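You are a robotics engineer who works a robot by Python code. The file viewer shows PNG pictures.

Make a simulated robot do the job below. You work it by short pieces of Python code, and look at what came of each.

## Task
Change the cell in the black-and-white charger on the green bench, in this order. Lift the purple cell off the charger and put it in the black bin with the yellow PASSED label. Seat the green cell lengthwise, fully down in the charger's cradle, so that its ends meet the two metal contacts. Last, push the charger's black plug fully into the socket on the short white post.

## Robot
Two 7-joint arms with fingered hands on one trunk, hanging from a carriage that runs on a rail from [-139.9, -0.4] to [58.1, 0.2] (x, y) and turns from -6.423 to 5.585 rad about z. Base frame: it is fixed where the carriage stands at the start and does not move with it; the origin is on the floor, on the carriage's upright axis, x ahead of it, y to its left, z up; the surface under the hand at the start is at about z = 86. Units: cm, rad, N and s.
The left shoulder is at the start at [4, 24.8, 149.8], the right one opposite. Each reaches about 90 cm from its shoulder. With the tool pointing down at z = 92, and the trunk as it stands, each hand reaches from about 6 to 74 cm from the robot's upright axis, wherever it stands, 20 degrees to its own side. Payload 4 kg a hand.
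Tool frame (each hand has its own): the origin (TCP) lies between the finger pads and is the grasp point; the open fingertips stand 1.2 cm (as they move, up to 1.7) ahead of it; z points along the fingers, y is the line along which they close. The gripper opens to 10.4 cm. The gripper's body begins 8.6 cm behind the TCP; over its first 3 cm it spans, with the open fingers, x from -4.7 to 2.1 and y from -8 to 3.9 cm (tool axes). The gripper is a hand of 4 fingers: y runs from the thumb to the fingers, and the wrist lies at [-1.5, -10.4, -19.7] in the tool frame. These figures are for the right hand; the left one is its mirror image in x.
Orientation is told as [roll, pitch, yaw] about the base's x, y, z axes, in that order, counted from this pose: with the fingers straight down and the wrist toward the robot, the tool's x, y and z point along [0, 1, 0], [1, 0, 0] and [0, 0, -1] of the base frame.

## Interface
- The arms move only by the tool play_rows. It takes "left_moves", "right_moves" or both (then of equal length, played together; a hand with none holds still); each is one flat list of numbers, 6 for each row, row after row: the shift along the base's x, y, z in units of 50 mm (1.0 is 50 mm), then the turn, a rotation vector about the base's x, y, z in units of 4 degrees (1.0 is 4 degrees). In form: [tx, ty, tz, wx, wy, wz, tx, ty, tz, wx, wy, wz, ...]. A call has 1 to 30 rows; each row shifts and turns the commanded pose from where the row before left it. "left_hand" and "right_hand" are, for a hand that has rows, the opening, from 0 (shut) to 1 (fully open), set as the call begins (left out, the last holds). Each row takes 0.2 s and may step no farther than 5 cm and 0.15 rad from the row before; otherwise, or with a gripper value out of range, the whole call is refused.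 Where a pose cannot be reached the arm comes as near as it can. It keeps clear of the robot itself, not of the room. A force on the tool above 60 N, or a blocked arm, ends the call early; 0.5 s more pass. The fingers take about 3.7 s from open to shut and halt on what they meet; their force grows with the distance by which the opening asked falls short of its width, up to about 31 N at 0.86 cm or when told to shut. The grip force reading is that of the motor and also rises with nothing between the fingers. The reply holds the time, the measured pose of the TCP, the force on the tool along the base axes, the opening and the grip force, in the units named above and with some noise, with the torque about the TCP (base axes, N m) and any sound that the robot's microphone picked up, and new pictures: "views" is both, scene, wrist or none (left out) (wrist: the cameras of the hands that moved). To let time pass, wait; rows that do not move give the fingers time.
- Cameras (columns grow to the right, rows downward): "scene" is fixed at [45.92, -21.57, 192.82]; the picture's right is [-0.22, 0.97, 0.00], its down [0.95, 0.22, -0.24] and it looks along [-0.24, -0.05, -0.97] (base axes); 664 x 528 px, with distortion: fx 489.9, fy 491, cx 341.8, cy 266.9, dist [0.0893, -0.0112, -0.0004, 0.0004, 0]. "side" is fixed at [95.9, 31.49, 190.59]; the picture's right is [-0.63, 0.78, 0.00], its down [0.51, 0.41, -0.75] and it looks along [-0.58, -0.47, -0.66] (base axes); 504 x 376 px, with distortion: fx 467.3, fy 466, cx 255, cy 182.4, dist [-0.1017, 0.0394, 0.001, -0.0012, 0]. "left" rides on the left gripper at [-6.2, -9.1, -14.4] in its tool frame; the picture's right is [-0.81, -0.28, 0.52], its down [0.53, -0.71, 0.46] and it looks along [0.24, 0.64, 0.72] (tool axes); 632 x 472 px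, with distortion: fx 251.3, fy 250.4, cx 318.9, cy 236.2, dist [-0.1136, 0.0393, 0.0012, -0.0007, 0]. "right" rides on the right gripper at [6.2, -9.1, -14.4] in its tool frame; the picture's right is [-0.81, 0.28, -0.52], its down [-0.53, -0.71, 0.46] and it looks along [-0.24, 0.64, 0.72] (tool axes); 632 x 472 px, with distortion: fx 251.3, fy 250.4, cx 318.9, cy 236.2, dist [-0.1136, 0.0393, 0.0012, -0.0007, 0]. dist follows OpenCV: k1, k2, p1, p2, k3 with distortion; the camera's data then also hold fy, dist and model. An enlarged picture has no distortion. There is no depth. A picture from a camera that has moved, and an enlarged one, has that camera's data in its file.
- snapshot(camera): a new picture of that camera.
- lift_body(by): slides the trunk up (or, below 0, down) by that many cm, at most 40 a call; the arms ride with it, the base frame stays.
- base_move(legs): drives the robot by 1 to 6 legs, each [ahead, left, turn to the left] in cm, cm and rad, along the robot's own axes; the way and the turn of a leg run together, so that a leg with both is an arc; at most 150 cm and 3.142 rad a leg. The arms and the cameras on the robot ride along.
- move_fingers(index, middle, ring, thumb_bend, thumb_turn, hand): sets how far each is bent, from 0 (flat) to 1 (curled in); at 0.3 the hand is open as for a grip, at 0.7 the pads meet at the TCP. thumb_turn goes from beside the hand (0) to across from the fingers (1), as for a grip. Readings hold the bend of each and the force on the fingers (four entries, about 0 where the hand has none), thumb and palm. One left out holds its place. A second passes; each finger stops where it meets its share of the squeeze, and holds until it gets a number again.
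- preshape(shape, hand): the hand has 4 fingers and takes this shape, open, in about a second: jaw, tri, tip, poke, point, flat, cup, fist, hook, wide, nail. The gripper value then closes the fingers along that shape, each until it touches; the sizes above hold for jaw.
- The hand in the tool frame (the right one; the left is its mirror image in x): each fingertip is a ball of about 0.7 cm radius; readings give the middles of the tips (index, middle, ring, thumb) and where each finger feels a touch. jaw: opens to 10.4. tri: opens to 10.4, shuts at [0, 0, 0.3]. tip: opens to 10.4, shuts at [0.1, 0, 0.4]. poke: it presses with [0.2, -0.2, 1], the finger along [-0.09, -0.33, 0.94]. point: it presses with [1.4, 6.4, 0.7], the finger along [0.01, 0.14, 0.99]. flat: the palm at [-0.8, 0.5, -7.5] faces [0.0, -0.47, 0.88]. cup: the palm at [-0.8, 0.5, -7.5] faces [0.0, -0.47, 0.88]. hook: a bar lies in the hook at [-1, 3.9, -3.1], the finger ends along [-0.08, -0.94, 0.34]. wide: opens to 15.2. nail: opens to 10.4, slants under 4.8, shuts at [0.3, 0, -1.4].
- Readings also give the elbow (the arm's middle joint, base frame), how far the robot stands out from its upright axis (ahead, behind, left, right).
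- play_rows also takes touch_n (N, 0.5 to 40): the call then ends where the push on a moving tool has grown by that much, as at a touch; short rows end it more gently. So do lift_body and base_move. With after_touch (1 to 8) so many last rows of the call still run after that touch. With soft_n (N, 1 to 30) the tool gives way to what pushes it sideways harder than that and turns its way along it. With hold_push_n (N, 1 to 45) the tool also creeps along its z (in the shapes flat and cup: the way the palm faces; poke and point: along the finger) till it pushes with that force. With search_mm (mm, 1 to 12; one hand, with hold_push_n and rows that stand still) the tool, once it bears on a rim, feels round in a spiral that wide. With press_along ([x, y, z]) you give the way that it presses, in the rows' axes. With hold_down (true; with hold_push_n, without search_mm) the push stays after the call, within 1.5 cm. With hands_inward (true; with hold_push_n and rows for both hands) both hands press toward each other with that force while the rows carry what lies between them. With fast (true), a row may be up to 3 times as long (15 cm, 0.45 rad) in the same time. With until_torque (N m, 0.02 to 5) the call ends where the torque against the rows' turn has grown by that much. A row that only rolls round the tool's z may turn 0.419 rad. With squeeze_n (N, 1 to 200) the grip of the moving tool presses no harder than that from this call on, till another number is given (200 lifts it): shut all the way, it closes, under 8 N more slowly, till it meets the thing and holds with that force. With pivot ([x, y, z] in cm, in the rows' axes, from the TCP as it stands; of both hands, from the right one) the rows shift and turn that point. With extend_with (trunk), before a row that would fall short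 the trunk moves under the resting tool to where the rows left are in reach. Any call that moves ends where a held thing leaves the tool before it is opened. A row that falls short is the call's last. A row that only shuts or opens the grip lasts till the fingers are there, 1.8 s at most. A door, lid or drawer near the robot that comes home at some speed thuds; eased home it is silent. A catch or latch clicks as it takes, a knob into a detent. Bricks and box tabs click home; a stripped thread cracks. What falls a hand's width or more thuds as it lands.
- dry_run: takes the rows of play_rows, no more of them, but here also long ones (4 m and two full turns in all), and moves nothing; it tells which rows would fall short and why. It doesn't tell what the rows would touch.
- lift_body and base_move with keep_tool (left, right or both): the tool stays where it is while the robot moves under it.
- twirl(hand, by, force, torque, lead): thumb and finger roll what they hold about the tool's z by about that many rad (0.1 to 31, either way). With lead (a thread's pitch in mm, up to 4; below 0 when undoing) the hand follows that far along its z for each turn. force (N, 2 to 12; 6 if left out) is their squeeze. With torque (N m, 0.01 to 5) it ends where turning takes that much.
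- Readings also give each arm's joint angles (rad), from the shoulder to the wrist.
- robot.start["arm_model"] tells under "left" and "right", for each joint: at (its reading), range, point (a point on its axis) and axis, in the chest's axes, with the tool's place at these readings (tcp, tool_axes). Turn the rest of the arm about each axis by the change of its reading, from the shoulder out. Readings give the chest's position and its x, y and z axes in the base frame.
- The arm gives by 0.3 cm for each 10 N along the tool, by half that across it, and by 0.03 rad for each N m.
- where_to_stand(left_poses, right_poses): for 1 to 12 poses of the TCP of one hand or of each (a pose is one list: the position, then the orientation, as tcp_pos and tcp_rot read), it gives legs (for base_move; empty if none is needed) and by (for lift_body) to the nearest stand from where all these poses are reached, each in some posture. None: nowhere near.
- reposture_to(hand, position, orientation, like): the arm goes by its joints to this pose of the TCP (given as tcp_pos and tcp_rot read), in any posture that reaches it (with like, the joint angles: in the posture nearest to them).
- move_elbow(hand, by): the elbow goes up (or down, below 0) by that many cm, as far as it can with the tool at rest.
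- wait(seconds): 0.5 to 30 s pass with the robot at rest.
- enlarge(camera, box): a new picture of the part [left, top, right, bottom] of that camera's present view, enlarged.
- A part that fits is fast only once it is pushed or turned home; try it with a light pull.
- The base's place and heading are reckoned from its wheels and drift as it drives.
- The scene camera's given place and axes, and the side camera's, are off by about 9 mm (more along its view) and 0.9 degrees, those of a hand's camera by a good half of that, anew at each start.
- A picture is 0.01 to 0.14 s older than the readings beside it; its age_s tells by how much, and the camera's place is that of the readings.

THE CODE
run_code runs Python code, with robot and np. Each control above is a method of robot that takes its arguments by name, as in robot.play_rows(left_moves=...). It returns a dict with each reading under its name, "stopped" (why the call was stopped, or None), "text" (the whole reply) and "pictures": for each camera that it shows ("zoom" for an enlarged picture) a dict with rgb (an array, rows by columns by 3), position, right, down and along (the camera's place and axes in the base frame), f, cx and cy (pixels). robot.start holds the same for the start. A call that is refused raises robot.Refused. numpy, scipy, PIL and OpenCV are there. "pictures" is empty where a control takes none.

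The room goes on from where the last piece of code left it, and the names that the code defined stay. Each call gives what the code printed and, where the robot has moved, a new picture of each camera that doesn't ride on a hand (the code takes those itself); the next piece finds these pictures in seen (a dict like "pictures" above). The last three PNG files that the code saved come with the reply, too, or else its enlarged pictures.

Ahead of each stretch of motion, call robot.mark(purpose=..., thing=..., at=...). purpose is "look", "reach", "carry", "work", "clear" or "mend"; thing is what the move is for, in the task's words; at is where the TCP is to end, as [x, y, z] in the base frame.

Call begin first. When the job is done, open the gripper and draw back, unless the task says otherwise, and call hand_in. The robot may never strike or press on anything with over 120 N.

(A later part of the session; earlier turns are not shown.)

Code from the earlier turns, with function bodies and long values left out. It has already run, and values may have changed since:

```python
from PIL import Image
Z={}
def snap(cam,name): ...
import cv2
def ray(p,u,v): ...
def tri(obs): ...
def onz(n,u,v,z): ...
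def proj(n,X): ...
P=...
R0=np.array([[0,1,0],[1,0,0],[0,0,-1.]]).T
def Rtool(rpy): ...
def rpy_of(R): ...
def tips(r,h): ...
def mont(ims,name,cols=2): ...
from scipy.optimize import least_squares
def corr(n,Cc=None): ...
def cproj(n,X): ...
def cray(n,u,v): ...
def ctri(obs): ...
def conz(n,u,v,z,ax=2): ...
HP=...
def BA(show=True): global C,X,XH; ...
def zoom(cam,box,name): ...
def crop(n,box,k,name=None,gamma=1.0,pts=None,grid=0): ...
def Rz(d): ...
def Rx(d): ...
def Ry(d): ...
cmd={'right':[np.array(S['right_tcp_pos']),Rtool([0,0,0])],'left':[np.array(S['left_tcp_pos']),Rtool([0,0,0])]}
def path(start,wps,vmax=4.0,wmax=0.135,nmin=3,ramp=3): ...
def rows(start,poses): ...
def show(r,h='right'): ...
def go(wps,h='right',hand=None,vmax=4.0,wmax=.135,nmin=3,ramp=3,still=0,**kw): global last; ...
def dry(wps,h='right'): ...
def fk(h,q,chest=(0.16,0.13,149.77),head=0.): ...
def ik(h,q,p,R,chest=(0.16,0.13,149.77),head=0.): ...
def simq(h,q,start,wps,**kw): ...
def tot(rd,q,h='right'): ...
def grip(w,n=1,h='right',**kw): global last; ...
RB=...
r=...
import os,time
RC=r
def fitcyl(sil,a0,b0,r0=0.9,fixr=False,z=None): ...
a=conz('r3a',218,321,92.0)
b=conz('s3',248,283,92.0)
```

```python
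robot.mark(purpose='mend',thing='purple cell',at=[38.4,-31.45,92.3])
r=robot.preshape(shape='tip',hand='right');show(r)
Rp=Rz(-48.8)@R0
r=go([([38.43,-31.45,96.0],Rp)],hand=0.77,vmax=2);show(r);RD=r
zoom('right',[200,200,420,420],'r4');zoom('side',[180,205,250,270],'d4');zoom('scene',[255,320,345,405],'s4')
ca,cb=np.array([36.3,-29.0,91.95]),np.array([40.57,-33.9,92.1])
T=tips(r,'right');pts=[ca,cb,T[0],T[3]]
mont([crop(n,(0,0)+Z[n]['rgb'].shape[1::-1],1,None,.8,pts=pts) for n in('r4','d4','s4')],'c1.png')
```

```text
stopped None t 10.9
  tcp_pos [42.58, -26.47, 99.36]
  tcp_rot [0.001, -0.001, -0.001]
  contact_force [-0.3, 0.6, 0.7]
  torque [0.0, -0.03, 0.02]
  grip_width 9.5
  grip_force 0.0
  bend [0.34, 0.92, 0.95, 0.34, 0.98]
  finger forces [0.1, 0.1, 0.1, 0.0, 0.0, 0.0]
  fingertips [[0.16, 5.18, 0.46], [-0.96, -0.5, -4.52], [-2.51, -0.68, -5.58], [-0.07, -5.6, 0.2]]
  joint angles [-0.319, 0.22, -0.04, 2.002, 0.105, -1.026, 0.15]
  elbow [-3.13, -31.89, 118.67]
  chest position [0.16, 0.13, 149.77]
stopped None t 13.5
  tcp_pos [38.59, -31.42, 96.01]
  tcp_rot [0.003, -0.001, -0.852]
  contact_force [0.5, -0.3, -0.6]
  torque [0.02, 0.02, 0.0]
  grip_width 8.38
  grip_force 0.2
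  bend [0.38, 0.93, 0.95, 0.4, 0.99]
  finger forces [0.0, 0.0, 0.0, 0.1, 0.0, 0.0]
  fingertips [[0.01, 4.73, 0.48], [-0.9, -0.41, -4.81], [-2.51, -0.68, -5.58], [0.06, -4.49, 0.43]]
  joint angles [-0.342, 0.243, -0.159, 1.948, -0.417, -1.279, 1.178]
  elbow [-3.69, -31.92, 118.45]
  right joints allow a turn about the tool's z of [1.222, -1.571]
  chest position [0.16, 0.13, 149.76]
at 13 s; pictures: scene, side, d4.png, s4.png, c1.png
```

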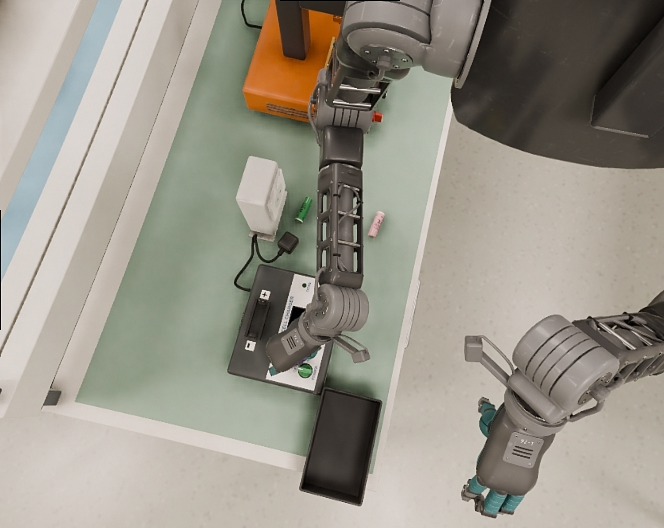

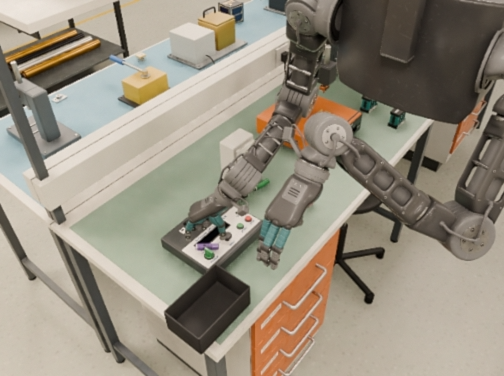

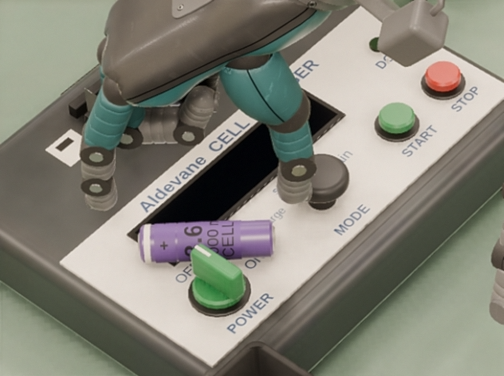

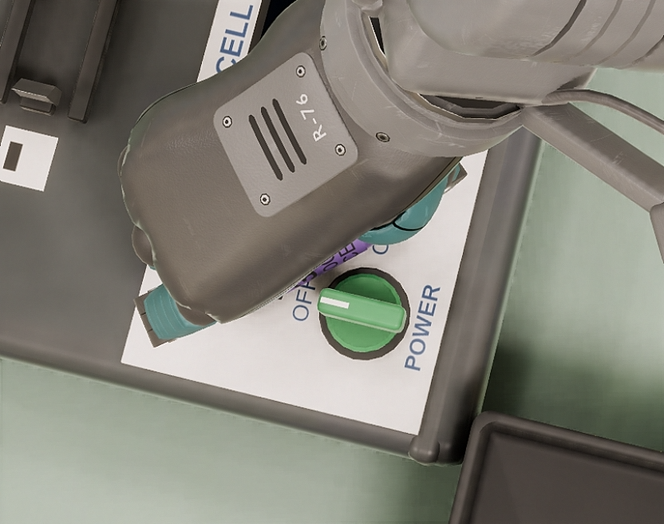

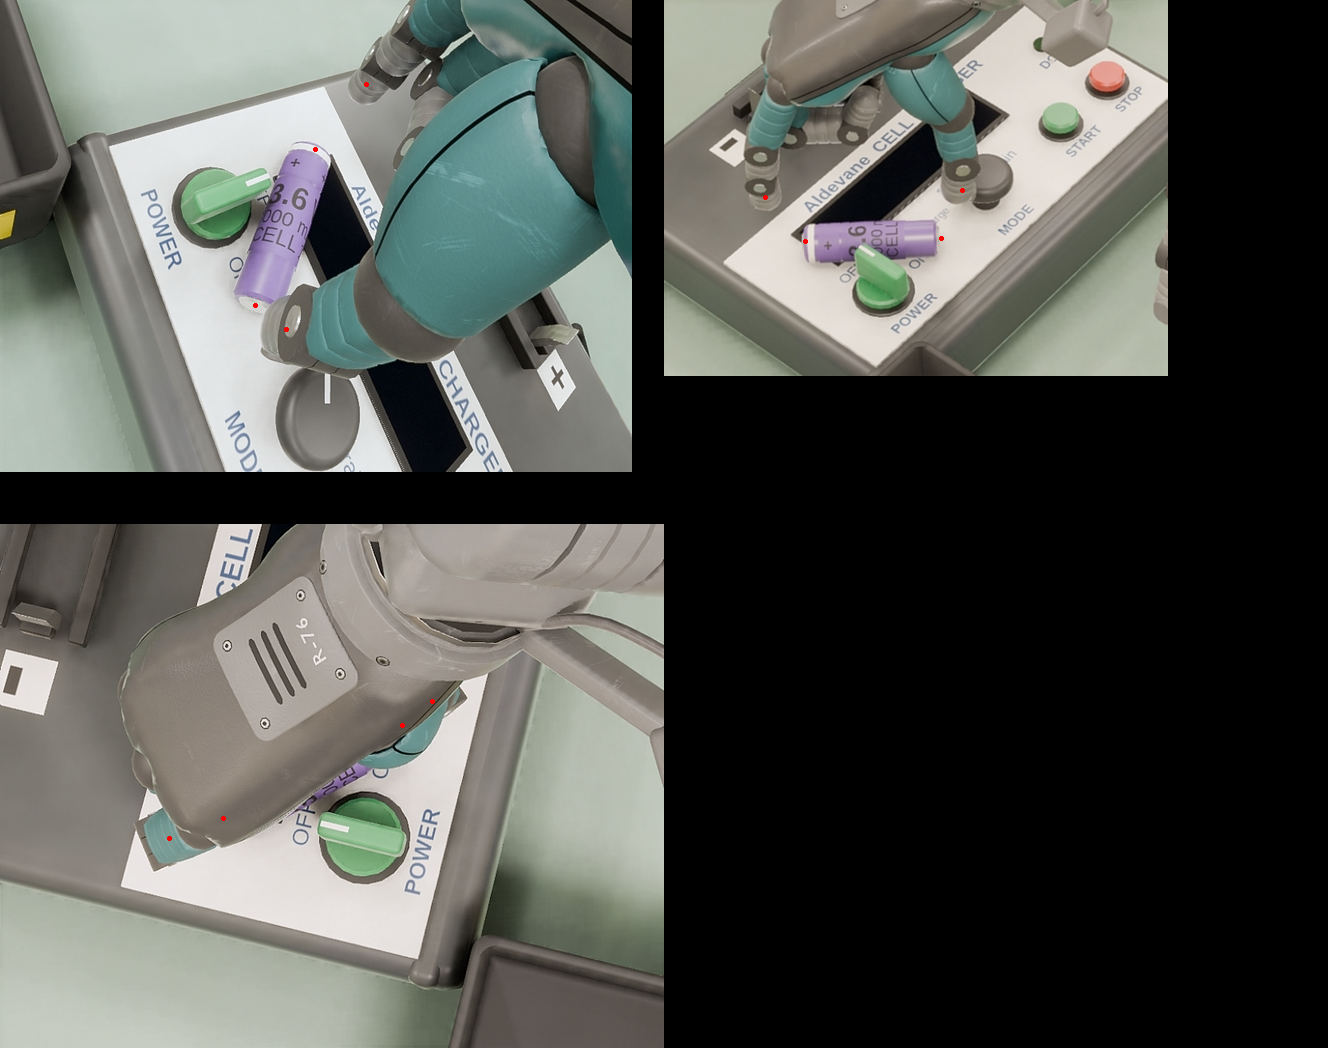

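```python
r=go([([38.36,-31.47,92.6],Rp)],vmax=1.2,touch_n=3);show(r)
if not r['stopped']:
    r=grip(0,squeeze_n=8);show(r)
    zoom('right',[200,200,420,420],'r5a')
    r=go([([38.36,-31.47,95.0],Rp)],vmax=0.8);show(r)
    zoom('right',[200,200,420,420],'r5b');zoom('side',[180,205,250,270],'d5')
```

```text
stopped None t 15.5
  tcp_pos [38.55, -31.44, 92.69]
  tcp_rot [0.003, -0.001, -0.852]
  contact_force [-0.4, 0.4, 0.6]
  torque [-0.03, -0.02, 0.03]
  grip_width 7.98
  grip_force 0.0
  bend [0.39, 0.93, 0.95, 0.4, 0.99]
  finger forces [0.0, 0.0, 0.1, 0.1, 0.1, 0.0]
  fingertips [[0.01, 4.69, 0.35], [-0.9, -0.41, -4.81], [-2.5, -0.76, -5.5], [-0.02, -4.79, 0.32]]
  joint angles [-0.335, 0.229, -0.166, 1.843, -0.445, -1.194, 1.218]
  elbow [-3.43, -31.53, 118.69]
  right joints allow a turn about the tool's z of [1.222, -1.571]
  chest position [0.16, 0.13, 149.76]
stopped None t 17.0
  tcp_pos [38.53, -31.44, 92.69]
  tcp_rot [0.003, 0.0, -0.852]
  contact_force [-0.2, -0.2, 0.7]
  torque [0.03, 0.0, -0.03]
  grip_width 6.02
  grip_force 8.5
  bend [0.46, 0.96, 0.98, 0.47, 1.0]
  finger forces [7.5, 0.1, 0.1, 0.0, 7.4, 0.1]
  fingertips [[0.02, 3.84, 0.46], [-0.91, -0.36, -5.22], [-2.51, -0.69, -5.95], [0.01, -3.66, 0.25]]
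  joint angles [-0.335, 0.229, -0.166, 1.843, -0.443, -1.196, 1.218]
  elbow [-3.45, -31.94, 118.69]
  right_mean force [-0.01, 0.05, 0.12]
  right_touch [[0.0, 3.31, 0.39], None, None, [-0.06, -3.2, 0.32]]
  right joints allow a turn about the tool's z of [1.222, -1.571]
  chest position [0.16, 0.13, 149.76]
stopped None t 18.5
  tcp_pos [38.48, -31.36, 94.89]
  tcp_rot [0.003, -0.001, -0.85]
  contact_force [-0.1, -0.6, 0.4]
  torque [-0.01, 0.0, 0.02]
  grip_width 6.08
  grip_force 8.4
  bend [0.46, 1.0, 1.0, 0.48, 1.0]
  finger forces [7.4, 0.0, 0.0, 0.0, 7.3, 0.0]
  fingertips [[0.13, 3.83, 0.41], [-0.92, -0.25, -5.89], [-2.47, -0.54, -6.68], [0.01, -3.66, 0.25]]
  joint angles [-0.346, 0.23, -0.155, 1.918, -0.428, -1.25, 1.182]
  elbow [-4.05, -31.62, 119.01]
  right_touch [[0.0, 3.32, 0.39], None, None, [-0.02, -3.2, 0.33]]
  right joints allow a turn about the tool's z of [1.222, -1.571]
  chest position [0.16, 0.13, 149.76]
at 18 s; pictures: scene, side, r5a.png, r5b.png, d5.png
```

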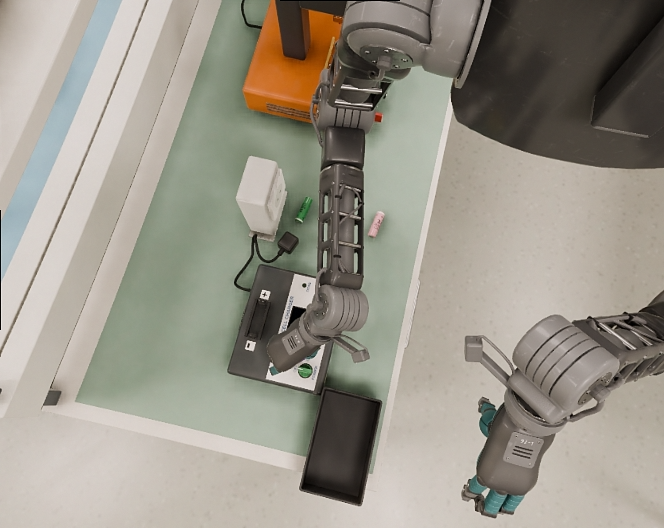

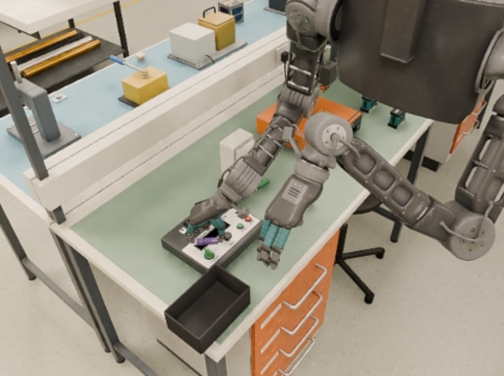

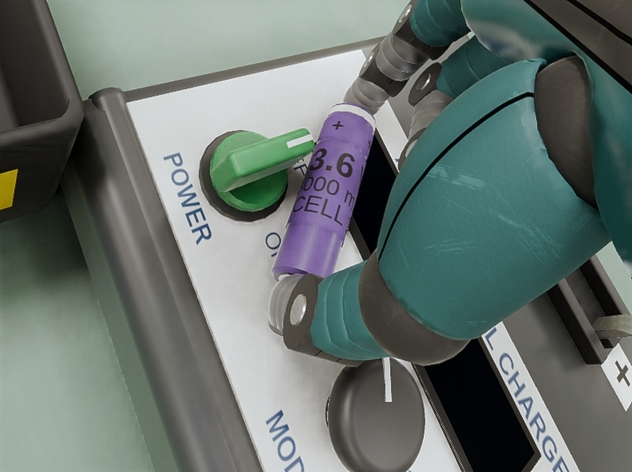

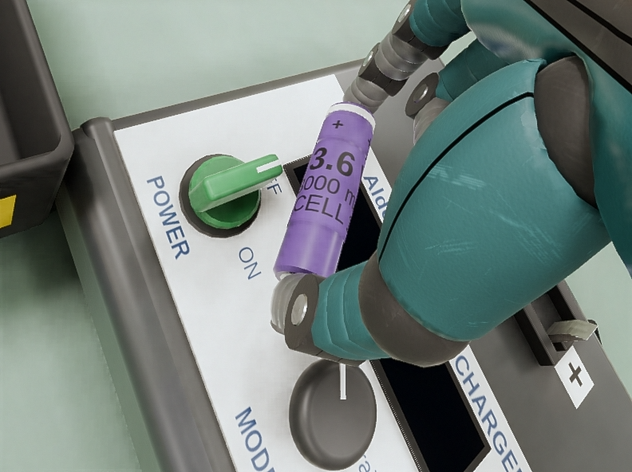

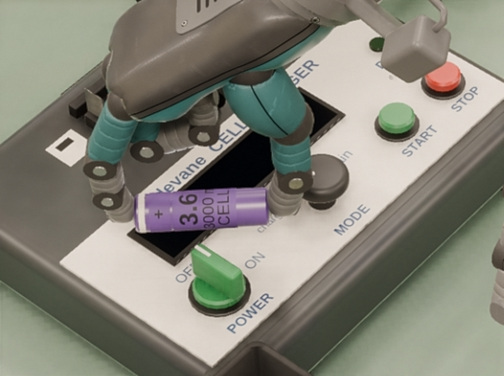

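```python
robot.mark(purpose='carry',thing='purple cell to the black PASSED bin',at=[51.5,-18.0,87.8])
r=go([([39.5,-30.3,97.6],Rz(-44)@R0),([45.5,-23.5,98.8],Rz(-22)@R0),([51.3,-18.2,96.5],R0),([51.5,-18.0,89.3],R0)],vmax=2.5,wmax=.11);show(r)
if not r['stopped']:
    r=go([([51.5,-18.0,87.2],R0)],vmax=0.25,touch_n=2);show(r)
snap('right','r6');zoom('side',[150,235,270,365],'d6')
```

```text
stopped None t 21.9
  tcp_pos [51.72, -17.74, 89.26]
  tcp_rot [-0.004, 0.003, -0.003]
  contact_force [0.2, 0.2, -0.3]
  torque [-0.02, 0.01, 0.01]
  grip_width 6.02
  grip_force 7.8
  bend [0.46, 1.0, 1.0, 0.48, 1.0]
  finger forces [6.8, 0.1, 0.0, 0.0, 6.9, 0.1]
  fingertips [[0.0, 3.75, 0.38], [-0.92, -0.25, -5.89], [-2.4, -0.35, -6.59], [0.01, -3.66, 0.25]]
  joint angles [0.103, 0.281, -0.492, 1.41, -0.052, -0.81, 0.595]
  elbow [10.2, -32.24, 118.71]
  right_touch [[0.03, 3.44, 0.38], None, None, [-0.04, -3.15, 0.28]]
  right joints allow a turn about the tool's z of [1.047, -2.094]
  chest position [0.16, 0.14, 149.81]
stopped stopped in row 9 (right hand): the force on the tool changed by as much as was asked; the commanded pose now lies on the row's line, as far along as the tool got t 24.3
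  tcp_pos [51.71, -17.89, 88.02]
  tcp_rot [-0.004, 0.003, -0.005]
  contact_force [0.0, 0.1, 0.4]
  torque [0.03, -0.05, -0.04]
  grip_width 6.02
  grip_force 8.7
  bend [0.46, 1.0, 1.0, 0.48, 1.0]
  finger forces [7.0, 0.0, 0.0, 0.1, 7.2, 0.0]
  fingertips [[0.0, 3.75, 0.38], [-0.92, -0.25, -5.89], [-2.4, -0.35, -6.59], [0.01, -3.66, 0.25]]
  joint angles [0.108, 0.265, -0.494, 1.36, -0.066, -0.771, 0.602]
  elbow [10.38, -32.11, 118.65]
  right_touch [[0.01, 3.3, 0.38], None, None, [0.01, -3.27, 0.33]]
  right joints allow a turn about the tool's z of [1.047, -1.92]
  chest position [0.16, 0.13, 149.81]
  stopped in row 9 (right hand) the force on the tool changed by as much as was asked; the commanded pose now lies on the row's line, as far along as the tool got
at 24 s; pictures: scene, side, r6.png, d6.png
```

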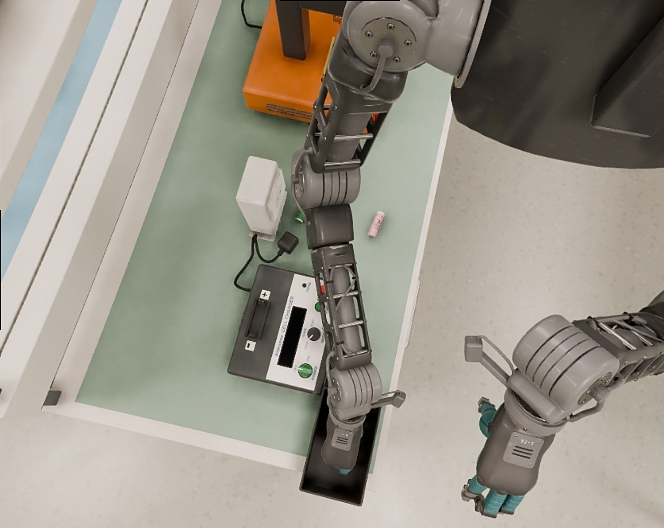

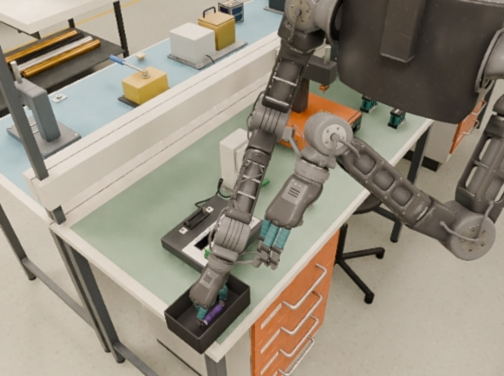

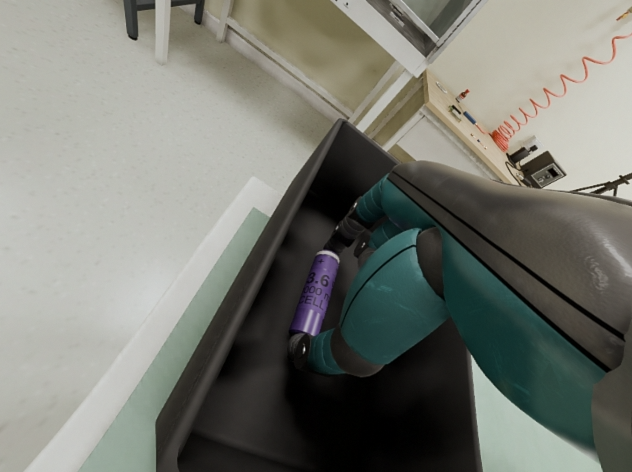

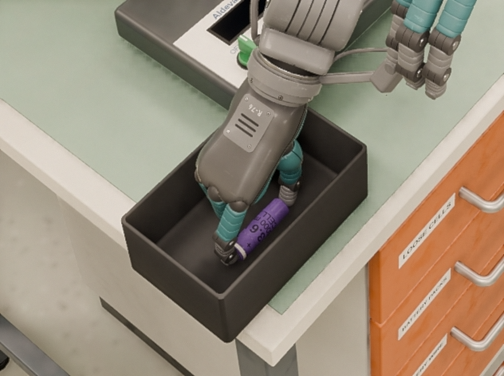

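```python
ga=conz('s_pl',382,196,86.9);gb=ga+6.5*np.array([-.99,.14,0]);print(ga,conz('d_pl',285,199,86.9))
sil=[('s_pl',429,47),('s_pl',365,170),('s_pl',469,67),('s_pl',412,189),('d_pl',292,171),('d_pl',390,111),('d_pl',314,210),('d_pl',410,151)]
print(fitcyl(sil,ga,gb));print(fitcyl(sil,ga,gb,z=86.9))
cmd['right'][1]=R0
Rg=Rz(-101)@R0
Wg=[([51.5,-18.0,95.5],R0),([44,-20,98.0],Rz(-15)@R0),([22,-27,97.5],Rz(-65)@R0),([6.5,-32.5,94],Rg)]
ps=path(cmd['right'],Wg);print(len(ps));dry(ps)
simq('right',last['right_joint angles'],cmd['right'],Wg)
```

```text
[  7.72 -39.7   86.9 ] [  7.66 -39.79  86.9 ]
(array([  7.71, -39.78,  86.79]), array([  1.32, -38.57,  87.01]), np.float64(0.8891387711858241), array([-0.05,  0.05, -0.05,  0.05, -0.01,  0.01, -0.  ,  0.  ]))
(array([  7.72, -39.74,  86.89]), array([  1.31, -38.61,  86.92]), np.float64(0.8895191876242945), array([-0.07,  0.06, -0.03,  0.03, -0.03,  0.03,  0.01, -0.02]))
19
every row is in reach
right fingertips at the last pose, as now bent (base frame): [[5.7, -36.3, 93.5], [5.6, -32.1, 99.8], [4.0, -31.7, 100.5], [7.1, -28.9, 93.6]]
[ 51.5 -18.   95.5] q [ 0.11  0.4  -0.54  1.63  0.03 -0.98  0.65] err 0.000 elbow [ 10.19 -35.97 119.79] wrist [ 41.06 -19.5  115.23]
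[ 44. -20.  98.] q [-0.1   0.46 -0.51  1.92 -0.17 -1.19  0.96] err 0.000 elbow [  3.87 -37.74 119.9 ] wrist [ 33.53 -18.75 117.73]
[ 22.  -27.   97.5] q [-0.74  0.31 -0.35  2.23 -0.66 -1.49  1.67] err 0.000 elbow [-14.65 -33.55 124.67] wrist [ 16.23 -18.17 117.23]
[  6.5 -32.5  94. ] q [-1.08  0.08 -0.12  2.2  -0.68 -1.41  2.11] err 0.000 elbow [-22.91 -26.91 131.76] wrist [  7.02 -21.97 113.73]
at 24 s; pictures: scene, side
```

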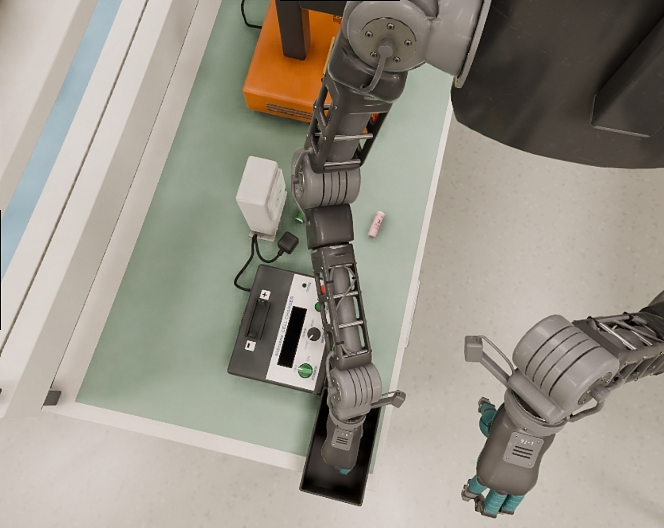

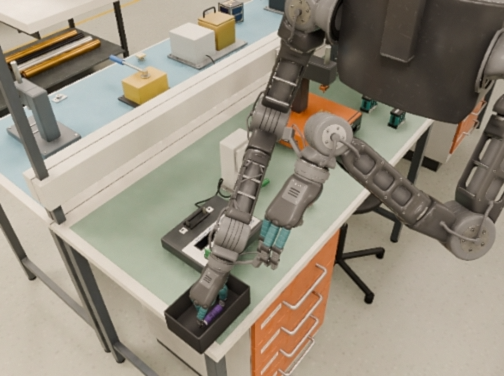

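```python
robot.mark(purpose='clear',thing='purple cell',at=[51.5,-18.0,95.5])
r=grip(0.78);print(r['right_grip_width'],r['right_finger forces'])
r=go([([51.5,-18.0,95.5],R0)],vmax=3.5,ramp=2)
robot.mark(purpose='reach',thing='green cell',at=[5.0,-36.2,87.1])
Rg=Rz(-100)@R0
if not r['stopped']:
    r=go([([44,-20,97.5],Rz(-15)@R0),([21,-27,96.5],Rz(-66)@R0),([6.3,-32.8,92],Rg)]);show(r)
if not r['stopped']:
    r=robot.preshape(shape='tri',hand='right');show(r);RE=r
snap('right','r7')
```

```text
8.09 [0.1, 0.2, 0.0, 0.1, 0.0, 0.0]
stopped None t 30.5
  tcp_pos [6.14, -32.86, 91.96]
  tcp_rot [0.002, 0.002, -1.742]
  contact_force [-0.1, -0.6, -1.2]
  torque [-0.02, 0.02, 0.0]
  grip_width 8.09
  grip_force 0.1
  bend [0.38, 0.93, 0.95, 0.39, 0.99]
  finger forces [0.0, 0.0, 0.1, 0.1, 0.1, 0.0]
  fingertips [[0.09, 4.83, 0.43], [-0.96, -0.34, -4.66], [-2.51, -0.72, -5.53], [0.01, -4.77, 0.3]]
  joint angles [-1.031, 0.239, -0.192, 2.131, -0.613, -1.449, 2.243]
  elbow [-21.64, -31.62, 130.96]
  right joints allow a turn about the tool's z of [0.873, -2.967]
  chest position [0.15, 0.13, 149.72]
stopped None t 31.4
  tcp_pos [6.18, -32.87, 91.97]
  tcp_rot [0.0, 0.002, -1.74]
  contact_force [0.2, -0.9, -0.8]
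  torque [0.0, 0.0, 0.01]
  grip_width 9.55
  grip_force 0.0
  bend [0.3, 0.33, 0.95, 0.34, 0.98]
  finger forces [0.0, 0.1, 0.0, 0.1, 0.0, 0.0]
  fingertips [[0.75, 5.93, 0.24], [-0.87, 5.53, 0.4], [-2.51, -0.72, -5.53], [0.07, -5.87, 0.25]]
  joint angles [-1.03, 0.239, -0.194, 2.131, -0.613, -1.449, 2.241]
  elbow [-21.63, -31.94, 130.69]
  chest position [0.16, 0.13, 149.73]
at 32 s; pictures: scene, side, r7.png
```

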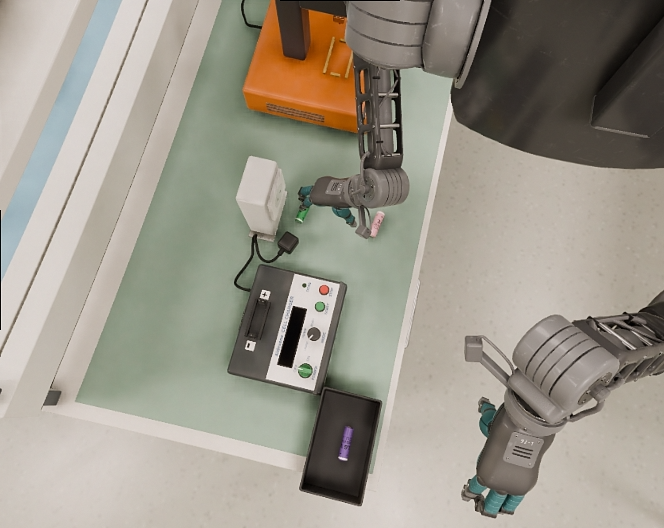

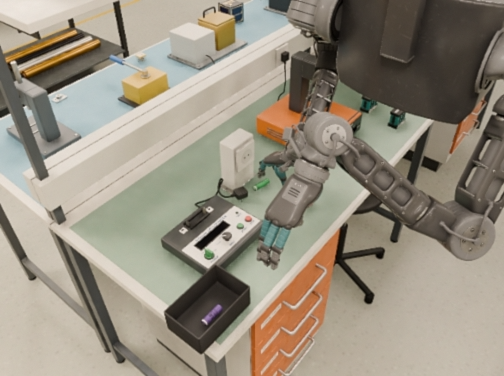

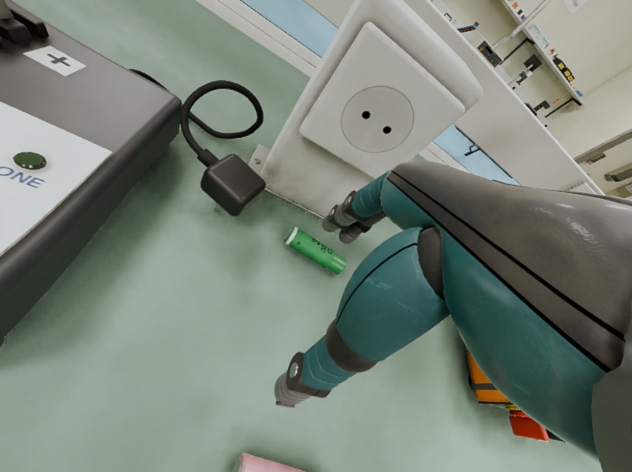

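```python
zoom('right',[265,190,375,290],'r7c');zoom('right',[280,10,490,190],'r7s');zoom('right',[175,130,295,230],'r7p');zoom('right',[0,20,130,190],'r7k')
zoom('side',[205,120,295,210],'d7');zoom('scene',[260,160,370,250],'s7')
pts=list(X.values())+list(tips(RE,'right'))+[np.array([7.72,-39.74,86.9]),np.array([1.31,-38.61,86.9])]+[np.array(RE['right_tcp_pos'])+Rtool(RE['right_tcp_rot'])@q for q in XH.values()]
def full(n,k=2,gamma=.8,pts=None,grid=40): return crop(n,(0,0)+Z[n]['rgb'].shape[1::-1],k,None,gamma,pts=pts,grid=grid)
def out(*fs):
    for f in fs: time.sleep(.02);os.utime(f)
mont([full('r7c',pts=pts),full('r7k',pts=pts)],'c1.png',1);mont([full('r7s',pts=pts),full('r7p',gamma=.6,pts=pts)],'c2.png',1);mont([full('s7',pts=pts),full('d7',pts=pts)],'c3.png',1);out('c1.png','c2.png','c3.png')
```

```text
at 38 s; pictures: s7.png, c1.png, c2.png
```

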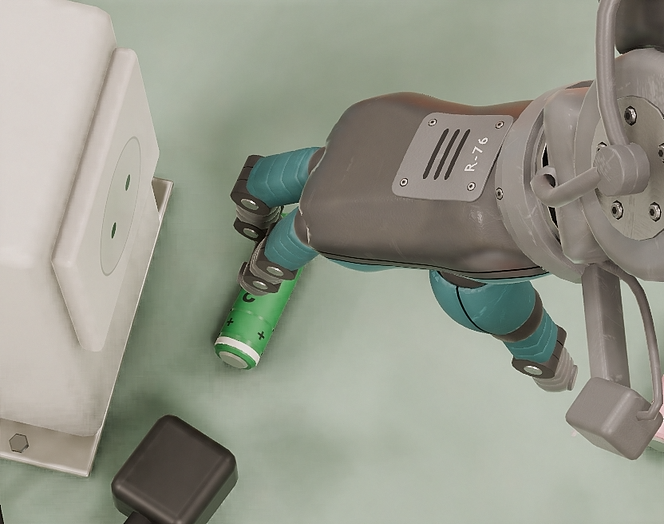

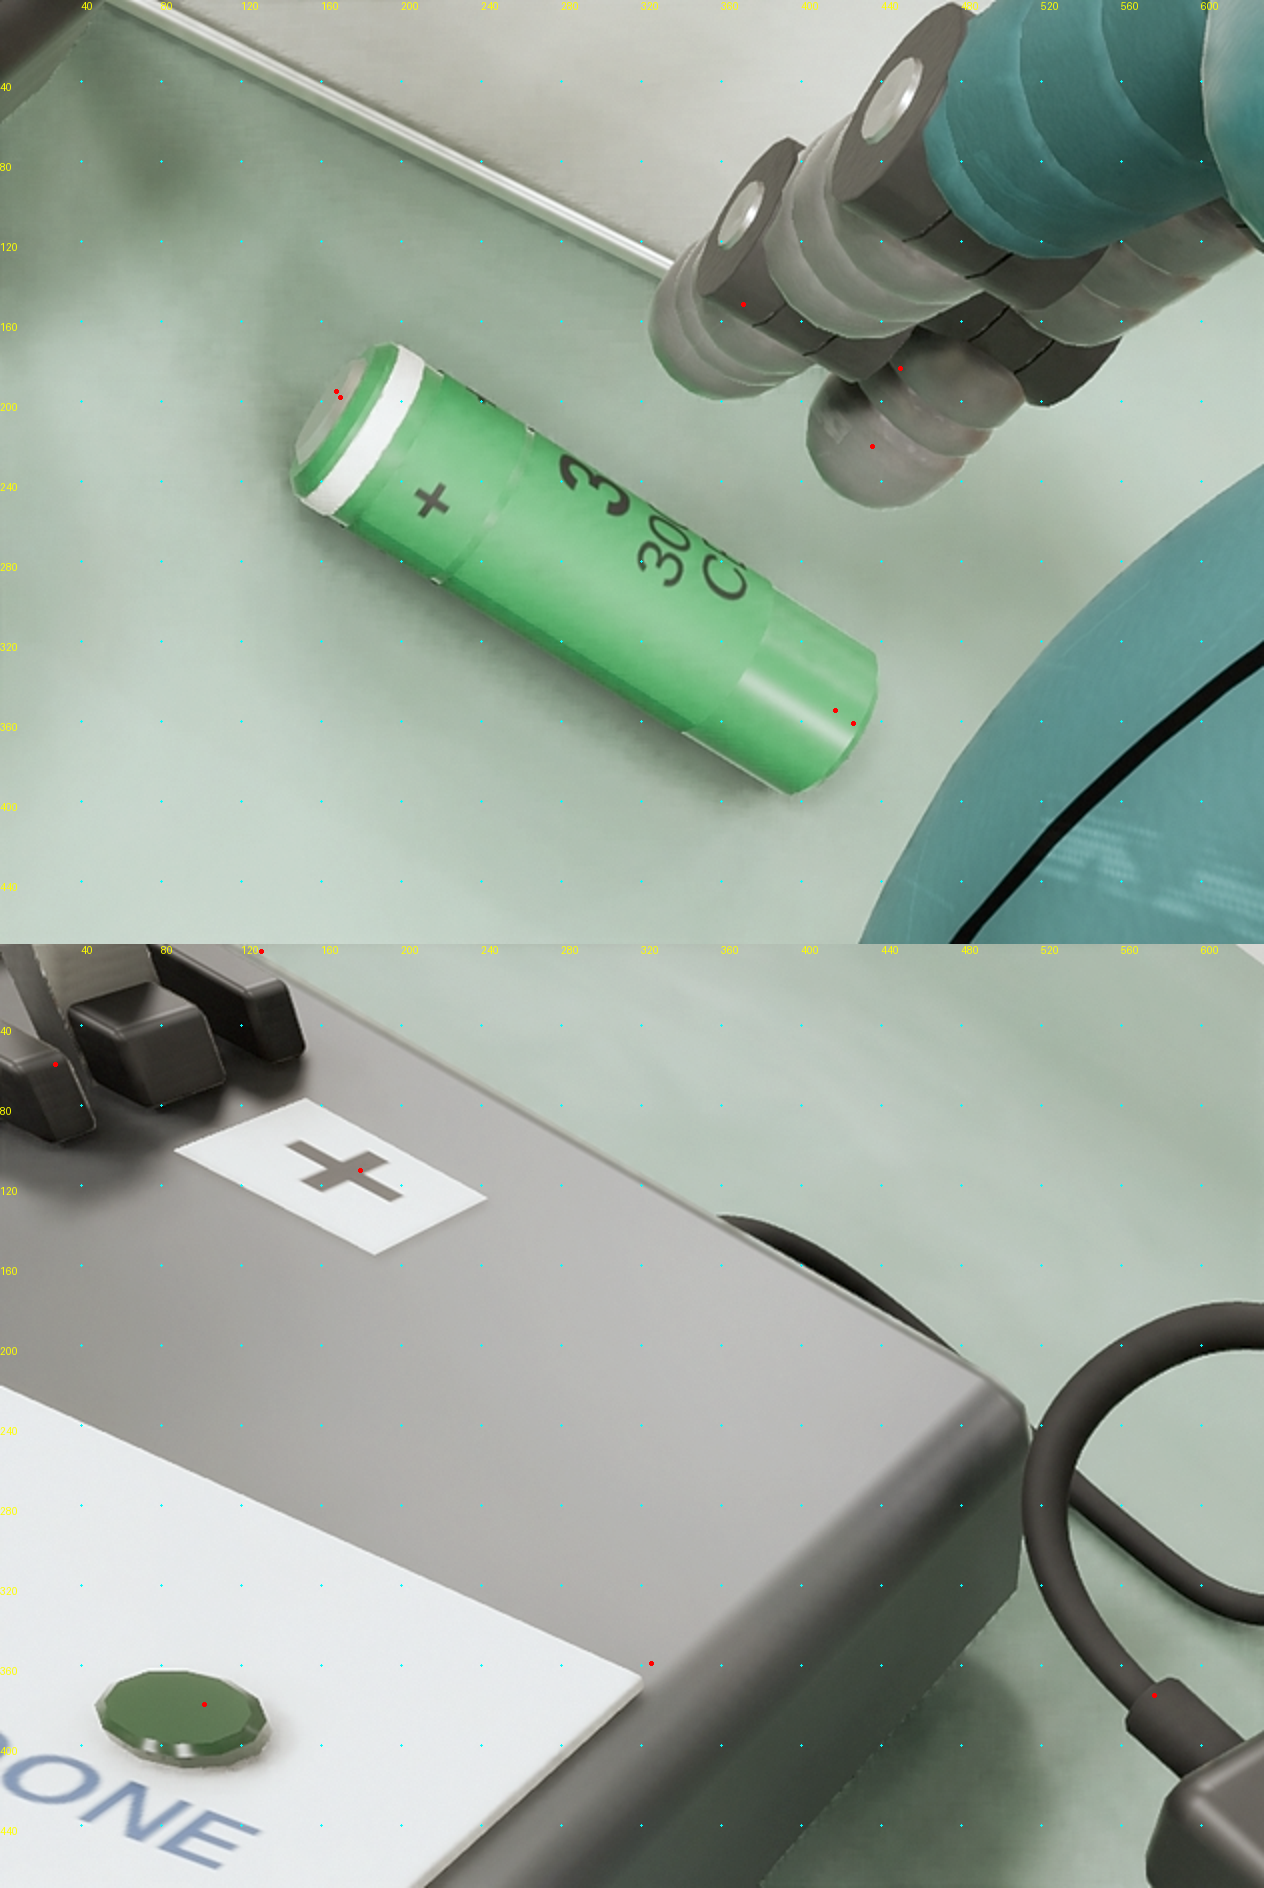

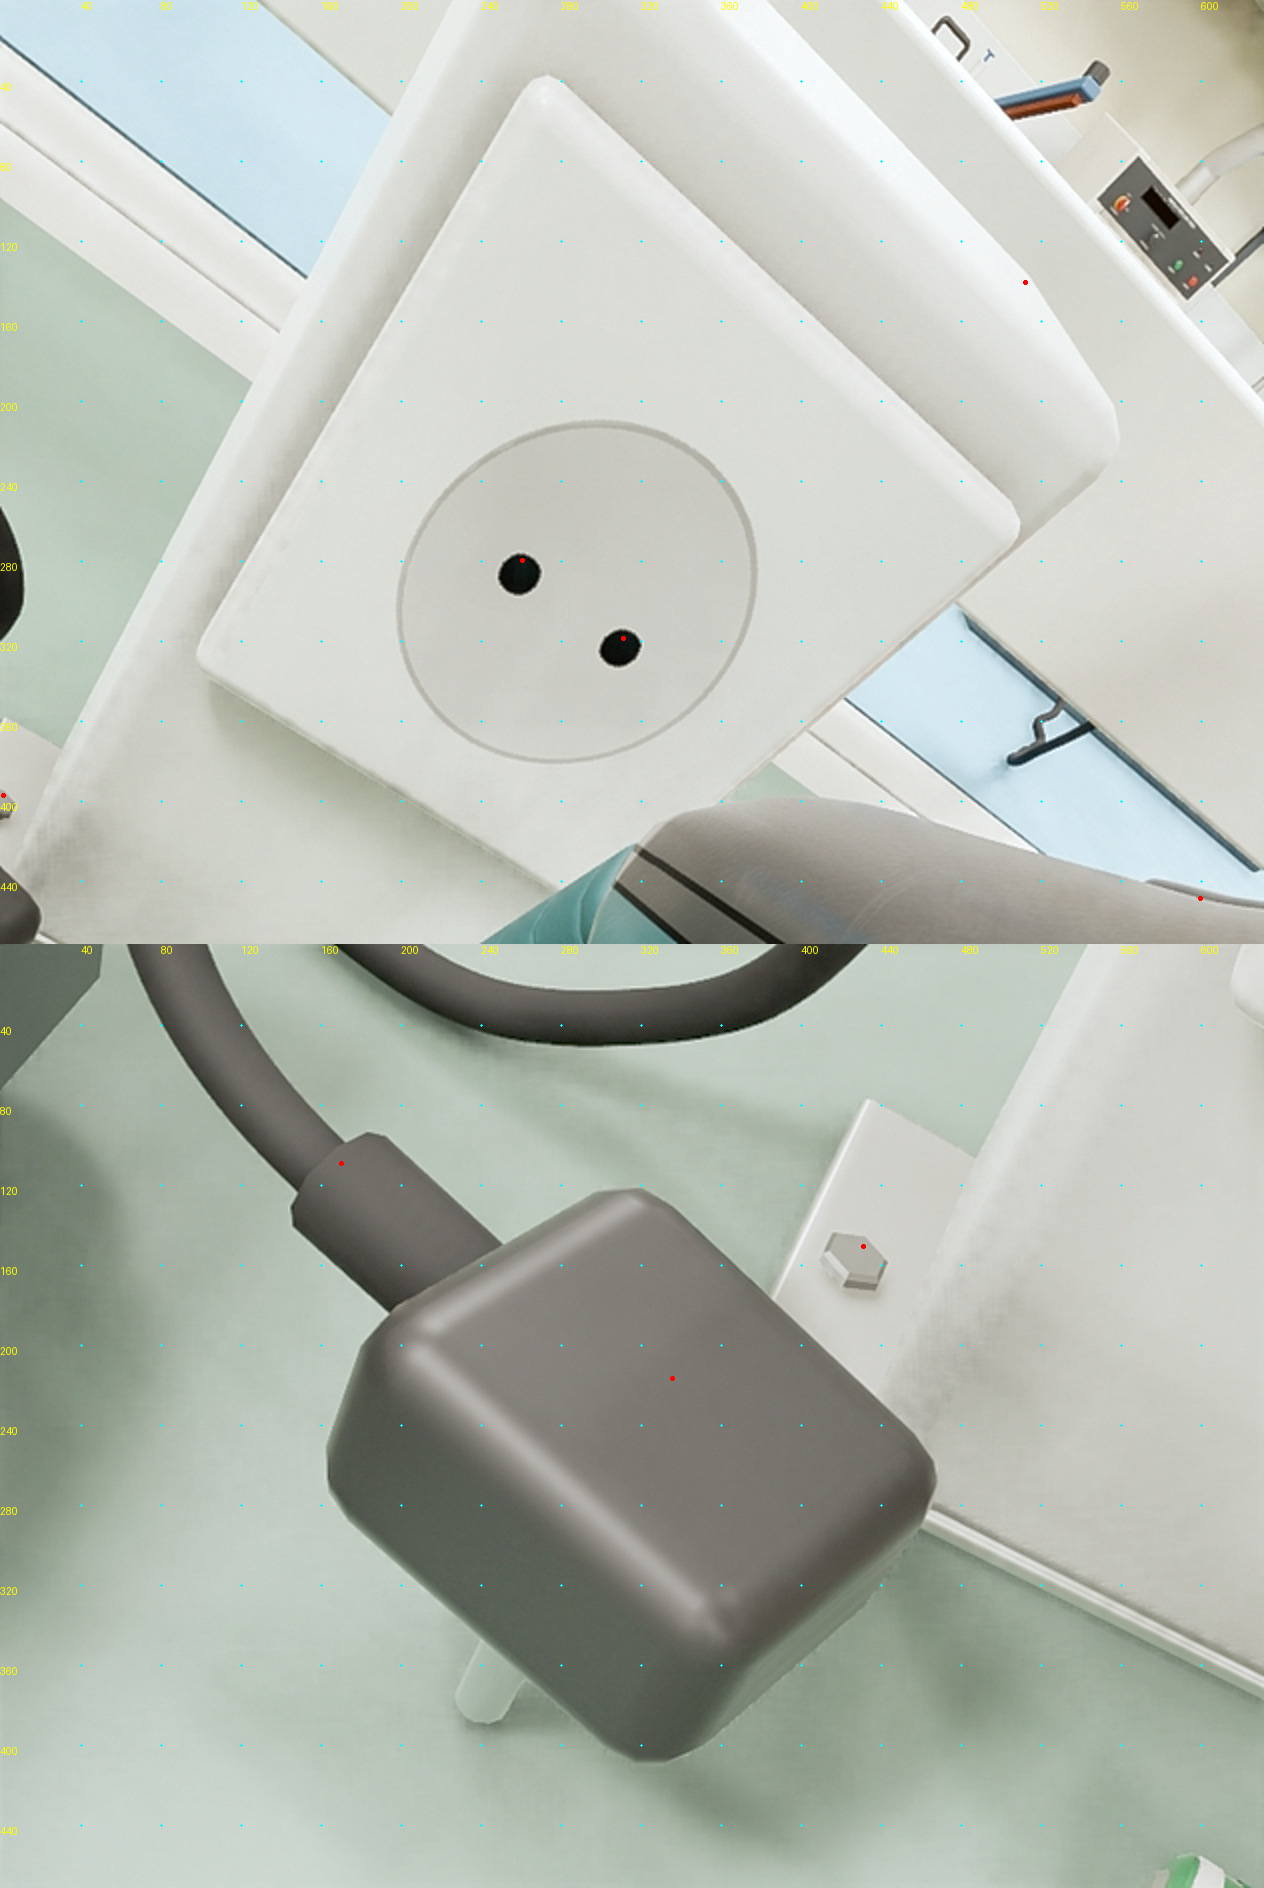

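```python
for k,o in {'plus':('r7k',172,113),'done':('r7k',90.5,382),'wh_a':('r7k',322,367),'hole1':('r7s',259.3,286.7),'hole2':('r7s',309.8,323.5),'bolt':('r7p',427.5,156)}.items(): P[k].append(o)
P['hole1'].append(('s7',114,230));P['hole2'].append(('s7',128,182.5));P['bolt'].append(('s7',18,442))
P['base_a']=[('r7p',434,77.5),('s_pl',76,284)]
P['gplus']=[('r7c',215,250),('s_pl',412,170.5),('d_pl',320,185),('s7',261,335)]
P['plus'].append(('r4',557,377));P['wh_c'].append(('r4',324,88))
for k,a,b in [('sc1',(433,123),(301,71)),('sc2',(499,124),None),('sc3',(403.5,182),(227,121)),('sc4',(471,186),None)]: pass
for k,a in {'sc3':(433,123),'sc1':(499,124),'sc4':(403.5,182),'sc2':(471,186)}.items(): HP[k].append(('s7',*a,'right',RE))
for k,a in {'sc1':(301,71),'sc3':(227,121),'sc2':(340,150),'sc4':(265,199)}.items(): HP[k].append(('s4',*a,'right',RD))
def proj(n,Xp):
    p=Z[n] if isinstance(n,str) else n
    d=np.array(Xp)-p['position'];c=np.array([d@p['right'],d@p['down'],d@p['along']])
    if 'dist' in p:
        K=np.array([[p['f'],0,p['cx']],[0,p.get('fy',p['f']),p['cy']],[0,0,1]])
        return cv2.projectPoints(c[None],np.zeros(3),np.zeros(3),K,np.array(p['dist']))[0][0,0]
    return np.array([p['cx']+p['f']*c[0]/c[2],p['cy']+p['f']*c[1]/c[2]])
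BA()
for n in('r7','r7c','r7s','r7p','r7k'): print(Z[n]['position'],tot(RE,Z[n]['position']))
for k in HP: print(k,[(n,np.round((cproj(n,np.array(rd[h+'_tcp_pos'])+Rtool(rd[h+'_tcp_rot'])@(XH[k]*[1 if h=='right' else -1,1,1]))-[u,v]),1).tolist()) for n,u,v,h,rd in HP[k]])
sil2=sil+[('r7c',212,180),('r7c',436,325),('r7c',157,254),('r7c',392,395)]
ga=ctri([('r7c',164,205),('s_pl',382,196),('d_pl',285,199)]);print(ga)
print(fitcyl(sil2,ga[0],ga[0]+6.5*np.array([-.985,.174,0])))
print('prong',ctri([('r7p',241,378),('d_pl',185,308)]))
```

```text
cost 45.570940127291735 396
[[ 0.19 -0.78 -0.09  1.56  0.45 -0.57]
 [ 0.29  0.51  0.36 -0.18  0.01  0.43]
 [ 0.12 -0.32  1.62 -0.51 -0.36  0.25]
 [-0.03 -0.13 -0.74  0.22  0.24 -0.5 ]]
[[0.08 0.09 0.1  0.05 0.05 0.04]
 [0.09 0.16 0.15 0.06 0.04 0.05]
 [0.04 0.04 0.06 0.08 0.05 0.05]
 [0.16 0.17 0.27 0.3  0.27 0.29]]
plus [ 26.82 -41.66  91.1 ] [0.03 0.04 0.09] [0.03, 0.03, 0.01, 0.04, 0.02, 0.07]
minus [ 37.83 -41.94  91.01] [0.04 0.05 0.1 ] [0.02, 0.03, 0.03, 0.04]
stop [ 22.99 -29.6   91.96] [0.11 0.11 0.34] [0.02, 0.01, 0.01, 0.01]
start [ 26.67 -29.58  91.85] [0.1  0.11 0.31] [0.01, 0.04, 0.07, 0.03]
done [ 22.97 -33.96  91.52] [0.03 0.04 0.1 ] [0.05, 0.04, 0.04, 0.03, 0.02]
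mode [ 32.72 -29.3   93.13] [0.12 0.13 0.31] [0.04, 0.01, 0.04]
disp_a [ 27.75 -35.16  91.41] [0.03 0.04 0.1 ] [0.02, 0.1, 0.04, 0.06, 0.04]
disp_b [ 27.73 -32.06  91.5 ] [0.03 0.03 0.1 ] [0.0, 0.0, 0.01, 0.03, 0.02]
disp_c [ 40.28 -35.12  91.34] [0.04 0.04 0.09] [0.03, 0.01, 0.06, 0.07, 0.05, 0.02]
disp_d [ 40.28 -32.1   91.34] [0.05 0.04 0.1 ] [0.08, 0.09, 0.09, 0.04, 0.04]
wh_a [ 20.97 -36.71  91.13] [0.03 0.05 0.11] [0.02, 0.12, 0.07, 0.04]
wh_c [ 43.45 -36.66  91.02] [0.04 0.05 0.1 ] [0.05, 0.14, 0.16, 0.17, 0.05, 0.04, 0.04]
bin1 [ 42.44 -24.66  93.34] [0.11 0.12 0.28] [0.11, 0.09, 0.03, 0.17]
bin2 [ 42.4  -13.19  93.66] [0.11 0.11 0.26] [0.17, 0.06, 0.05, 0.09]
bin3 [ 60.89 -13.14  93.44] [0.12 0.11 0.24] [0.07, 0.02, 0.02, 0.1]
bin4 [ 60.98 -24.66  93.48] [0.12 0.12 0.25] [0.14, 0.07, 0.06, 0.13]
railA1 [ 28.27 -42.93  92.18] [0.11 0.18 0.46] [0.04, 0.04, 0.01]
railB1 [ 28.23 -40.13  91.77] [0.1  0.14 0.3 ] [0.02, 0.06, 0.05, 0.05]
railA2 [ 36.19 -42.9   91.8 ] [0.12 0.16 0.33] [0.01, 0.02, 0.03]
railB2 [ 36.2  -40.09  91.75] [0.11 0.13 0.25] [0.04, 0.02, 0.02, 0.01]
pur+ [ 32.23 -39.7   91.87] [0.12 0.15 0.34] [0.07, 0.02, 0.06]
pur- [ 32.15 -33.42  91.9 ] [0.1  0.11 0.27] [0.01, 0.01, 0.03, 0.02]
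gr+ [  7.93 -39.54  87.15] [0.32 0.25 0.53] [0.04, 0.04]
gr- [  1.62 -38.64  86.87] [0.35 0.25 0.53] [0.05, 0.05]
hole1 [  8.15 -43.02  98.54] [0.05 0.06 0.09] [0.04, 0.02, 0.02, 0.01]
hole2 [  6.25 -43.02  98.54] [0.06 0.06 0.09] [0.02, 0.01, 0.02, 0.02]
plugtop [ 14.02 -40.    90.51] [0.29 0.25 0.5 ] [0.0, 0.0]
plugcord [ 17.14 -41.16  89.81] [0.28 0.25 0.51] [0.06, 0.06]
bolt [ 13.   -47.    86.52] [0.05 0.07 0.12] [0.03, 0.02, 0.03, 0.03]
posttop1 [  2.61 -49.63 103.85] [0.37 0.3  0.51] [0.02, 0.02]
posttop2 [ 11.94 -49.8  103.39] [0.32 0.3  0.49] [0.0, 0.0]
base_c [  0.84 -44.01  86.37] [0.13 0.11 0.2 ] [0.0, 0.0]
matcorner [ 56.12 -11.47  86.04] [0.06 0.06 0.17] [0.04, 0.07, 0.03]
benchcorner [58.95 -9.98 85.75] [0.13 0.13 0.35] [0.11, 0.12, 0.02]
base_a [ 13.63 -49.92  86.26] [0.05 0.09 0.13] [0.01, 0.01]
gplus [  6.76 -38.74  87.46] [0.07 0.07 0.14] [0.03, 0.01, 0.02, 0.01]
{'sc1': array([ -2.54,  -2.43, -13.26]), 'sc2': array([ -0.11,  -2.44, -13.25]), 'sc3': array([ -2.55,   0.03, -11.39]), 'sc4': array([ -0.12,   0.04, -11.41])}
[ 13.83 -24.91 106.33] [  6.2   -9.16 -14.34]
[ 13.83 -24.91 106.33] [  6.2   -9.16 -14.34]
[ 13.83 -24.91 106.33] [  6.2   -9.16 -14.34]
[ 13.83 -24.91 106.33] [  6.2   -9.16 -14.34]
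[ 13.83 -24.91 106.33] [  6.2   -9.16 -14.34]
sc1 [('s_rh', [0.4, -0.1]), ('d_rp', [-0.5, -0.3]), ('s_lh', [-0.5, 2.3]), ('d_lp', [-0.0, 0.6]), ('s1', [-2.0, -0.6]), ('d1', [-0.5, 0.1]), ('s3', [4.1, -5.8]), ('s7', [-1.5, 0.5]), ('s4', [0.1, -0.3])]
sc2 [('s_rh', [0.2, -0.0]), ('d_rp', [0.1, -0.6]), ('s_lh', [-0.3, 2.6]), ('d_lp', [-0.3, 0.9]), ('s1', [-1.7, -0.3]), ('d1', [-0.6, 0.3]), ('s3', [4.0, -6.0]), ('s7', [-1.9, 0.2]), ('s4', [0.7, -0.8])]
sc3 [('s_rh', [0.5, -0.1]), ('d_rp', [0.1, -0.2]), ('s_lh', [-0.7, 2.1]), ('d_lp', [0.8, 0.5]), ('s1', [-1.8, -0.7]), ('d1', [-0.8, 0.4]), ('s3', [3.9, -6.1]), ('s7', [-2.3, -0.6]), ('s4', [0.7, 0.1])]
sc4 [('s_rh', [-0.0, 0.0]), ('d_rp', [-0.1, -0.3]), ('s_lh', [-0.5, 2.3]), ('d_lp', [-0.1, 0.6]), ('s1', [-1.8, -0.5]), ('d1', [-0.8, 0.3]), ('s3', [4.2, -5.9]), ('s7', [-1.5, 0.2]), ('s4', [0.6, -0.3])]
(array([  7.82, -39.64,  86.94]), [0.06, 0.01, 0.05])
(array([  7.8 , -39.74,  86.76]), array([  1.41, -38.55,  86.93]), np.float64(0.8923910773351708), array([-0.05,  0.05, -0.05,  0.04, -0.  ,  0.02, -0.02, -0.02,  0.02, -0.03,  0.04, -0.  ]))
prong (array([ 14.4 , -39.31,  86.23]), [0.01, 0.01])
at 38 s; pictures: none, as the robot has not moved
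```

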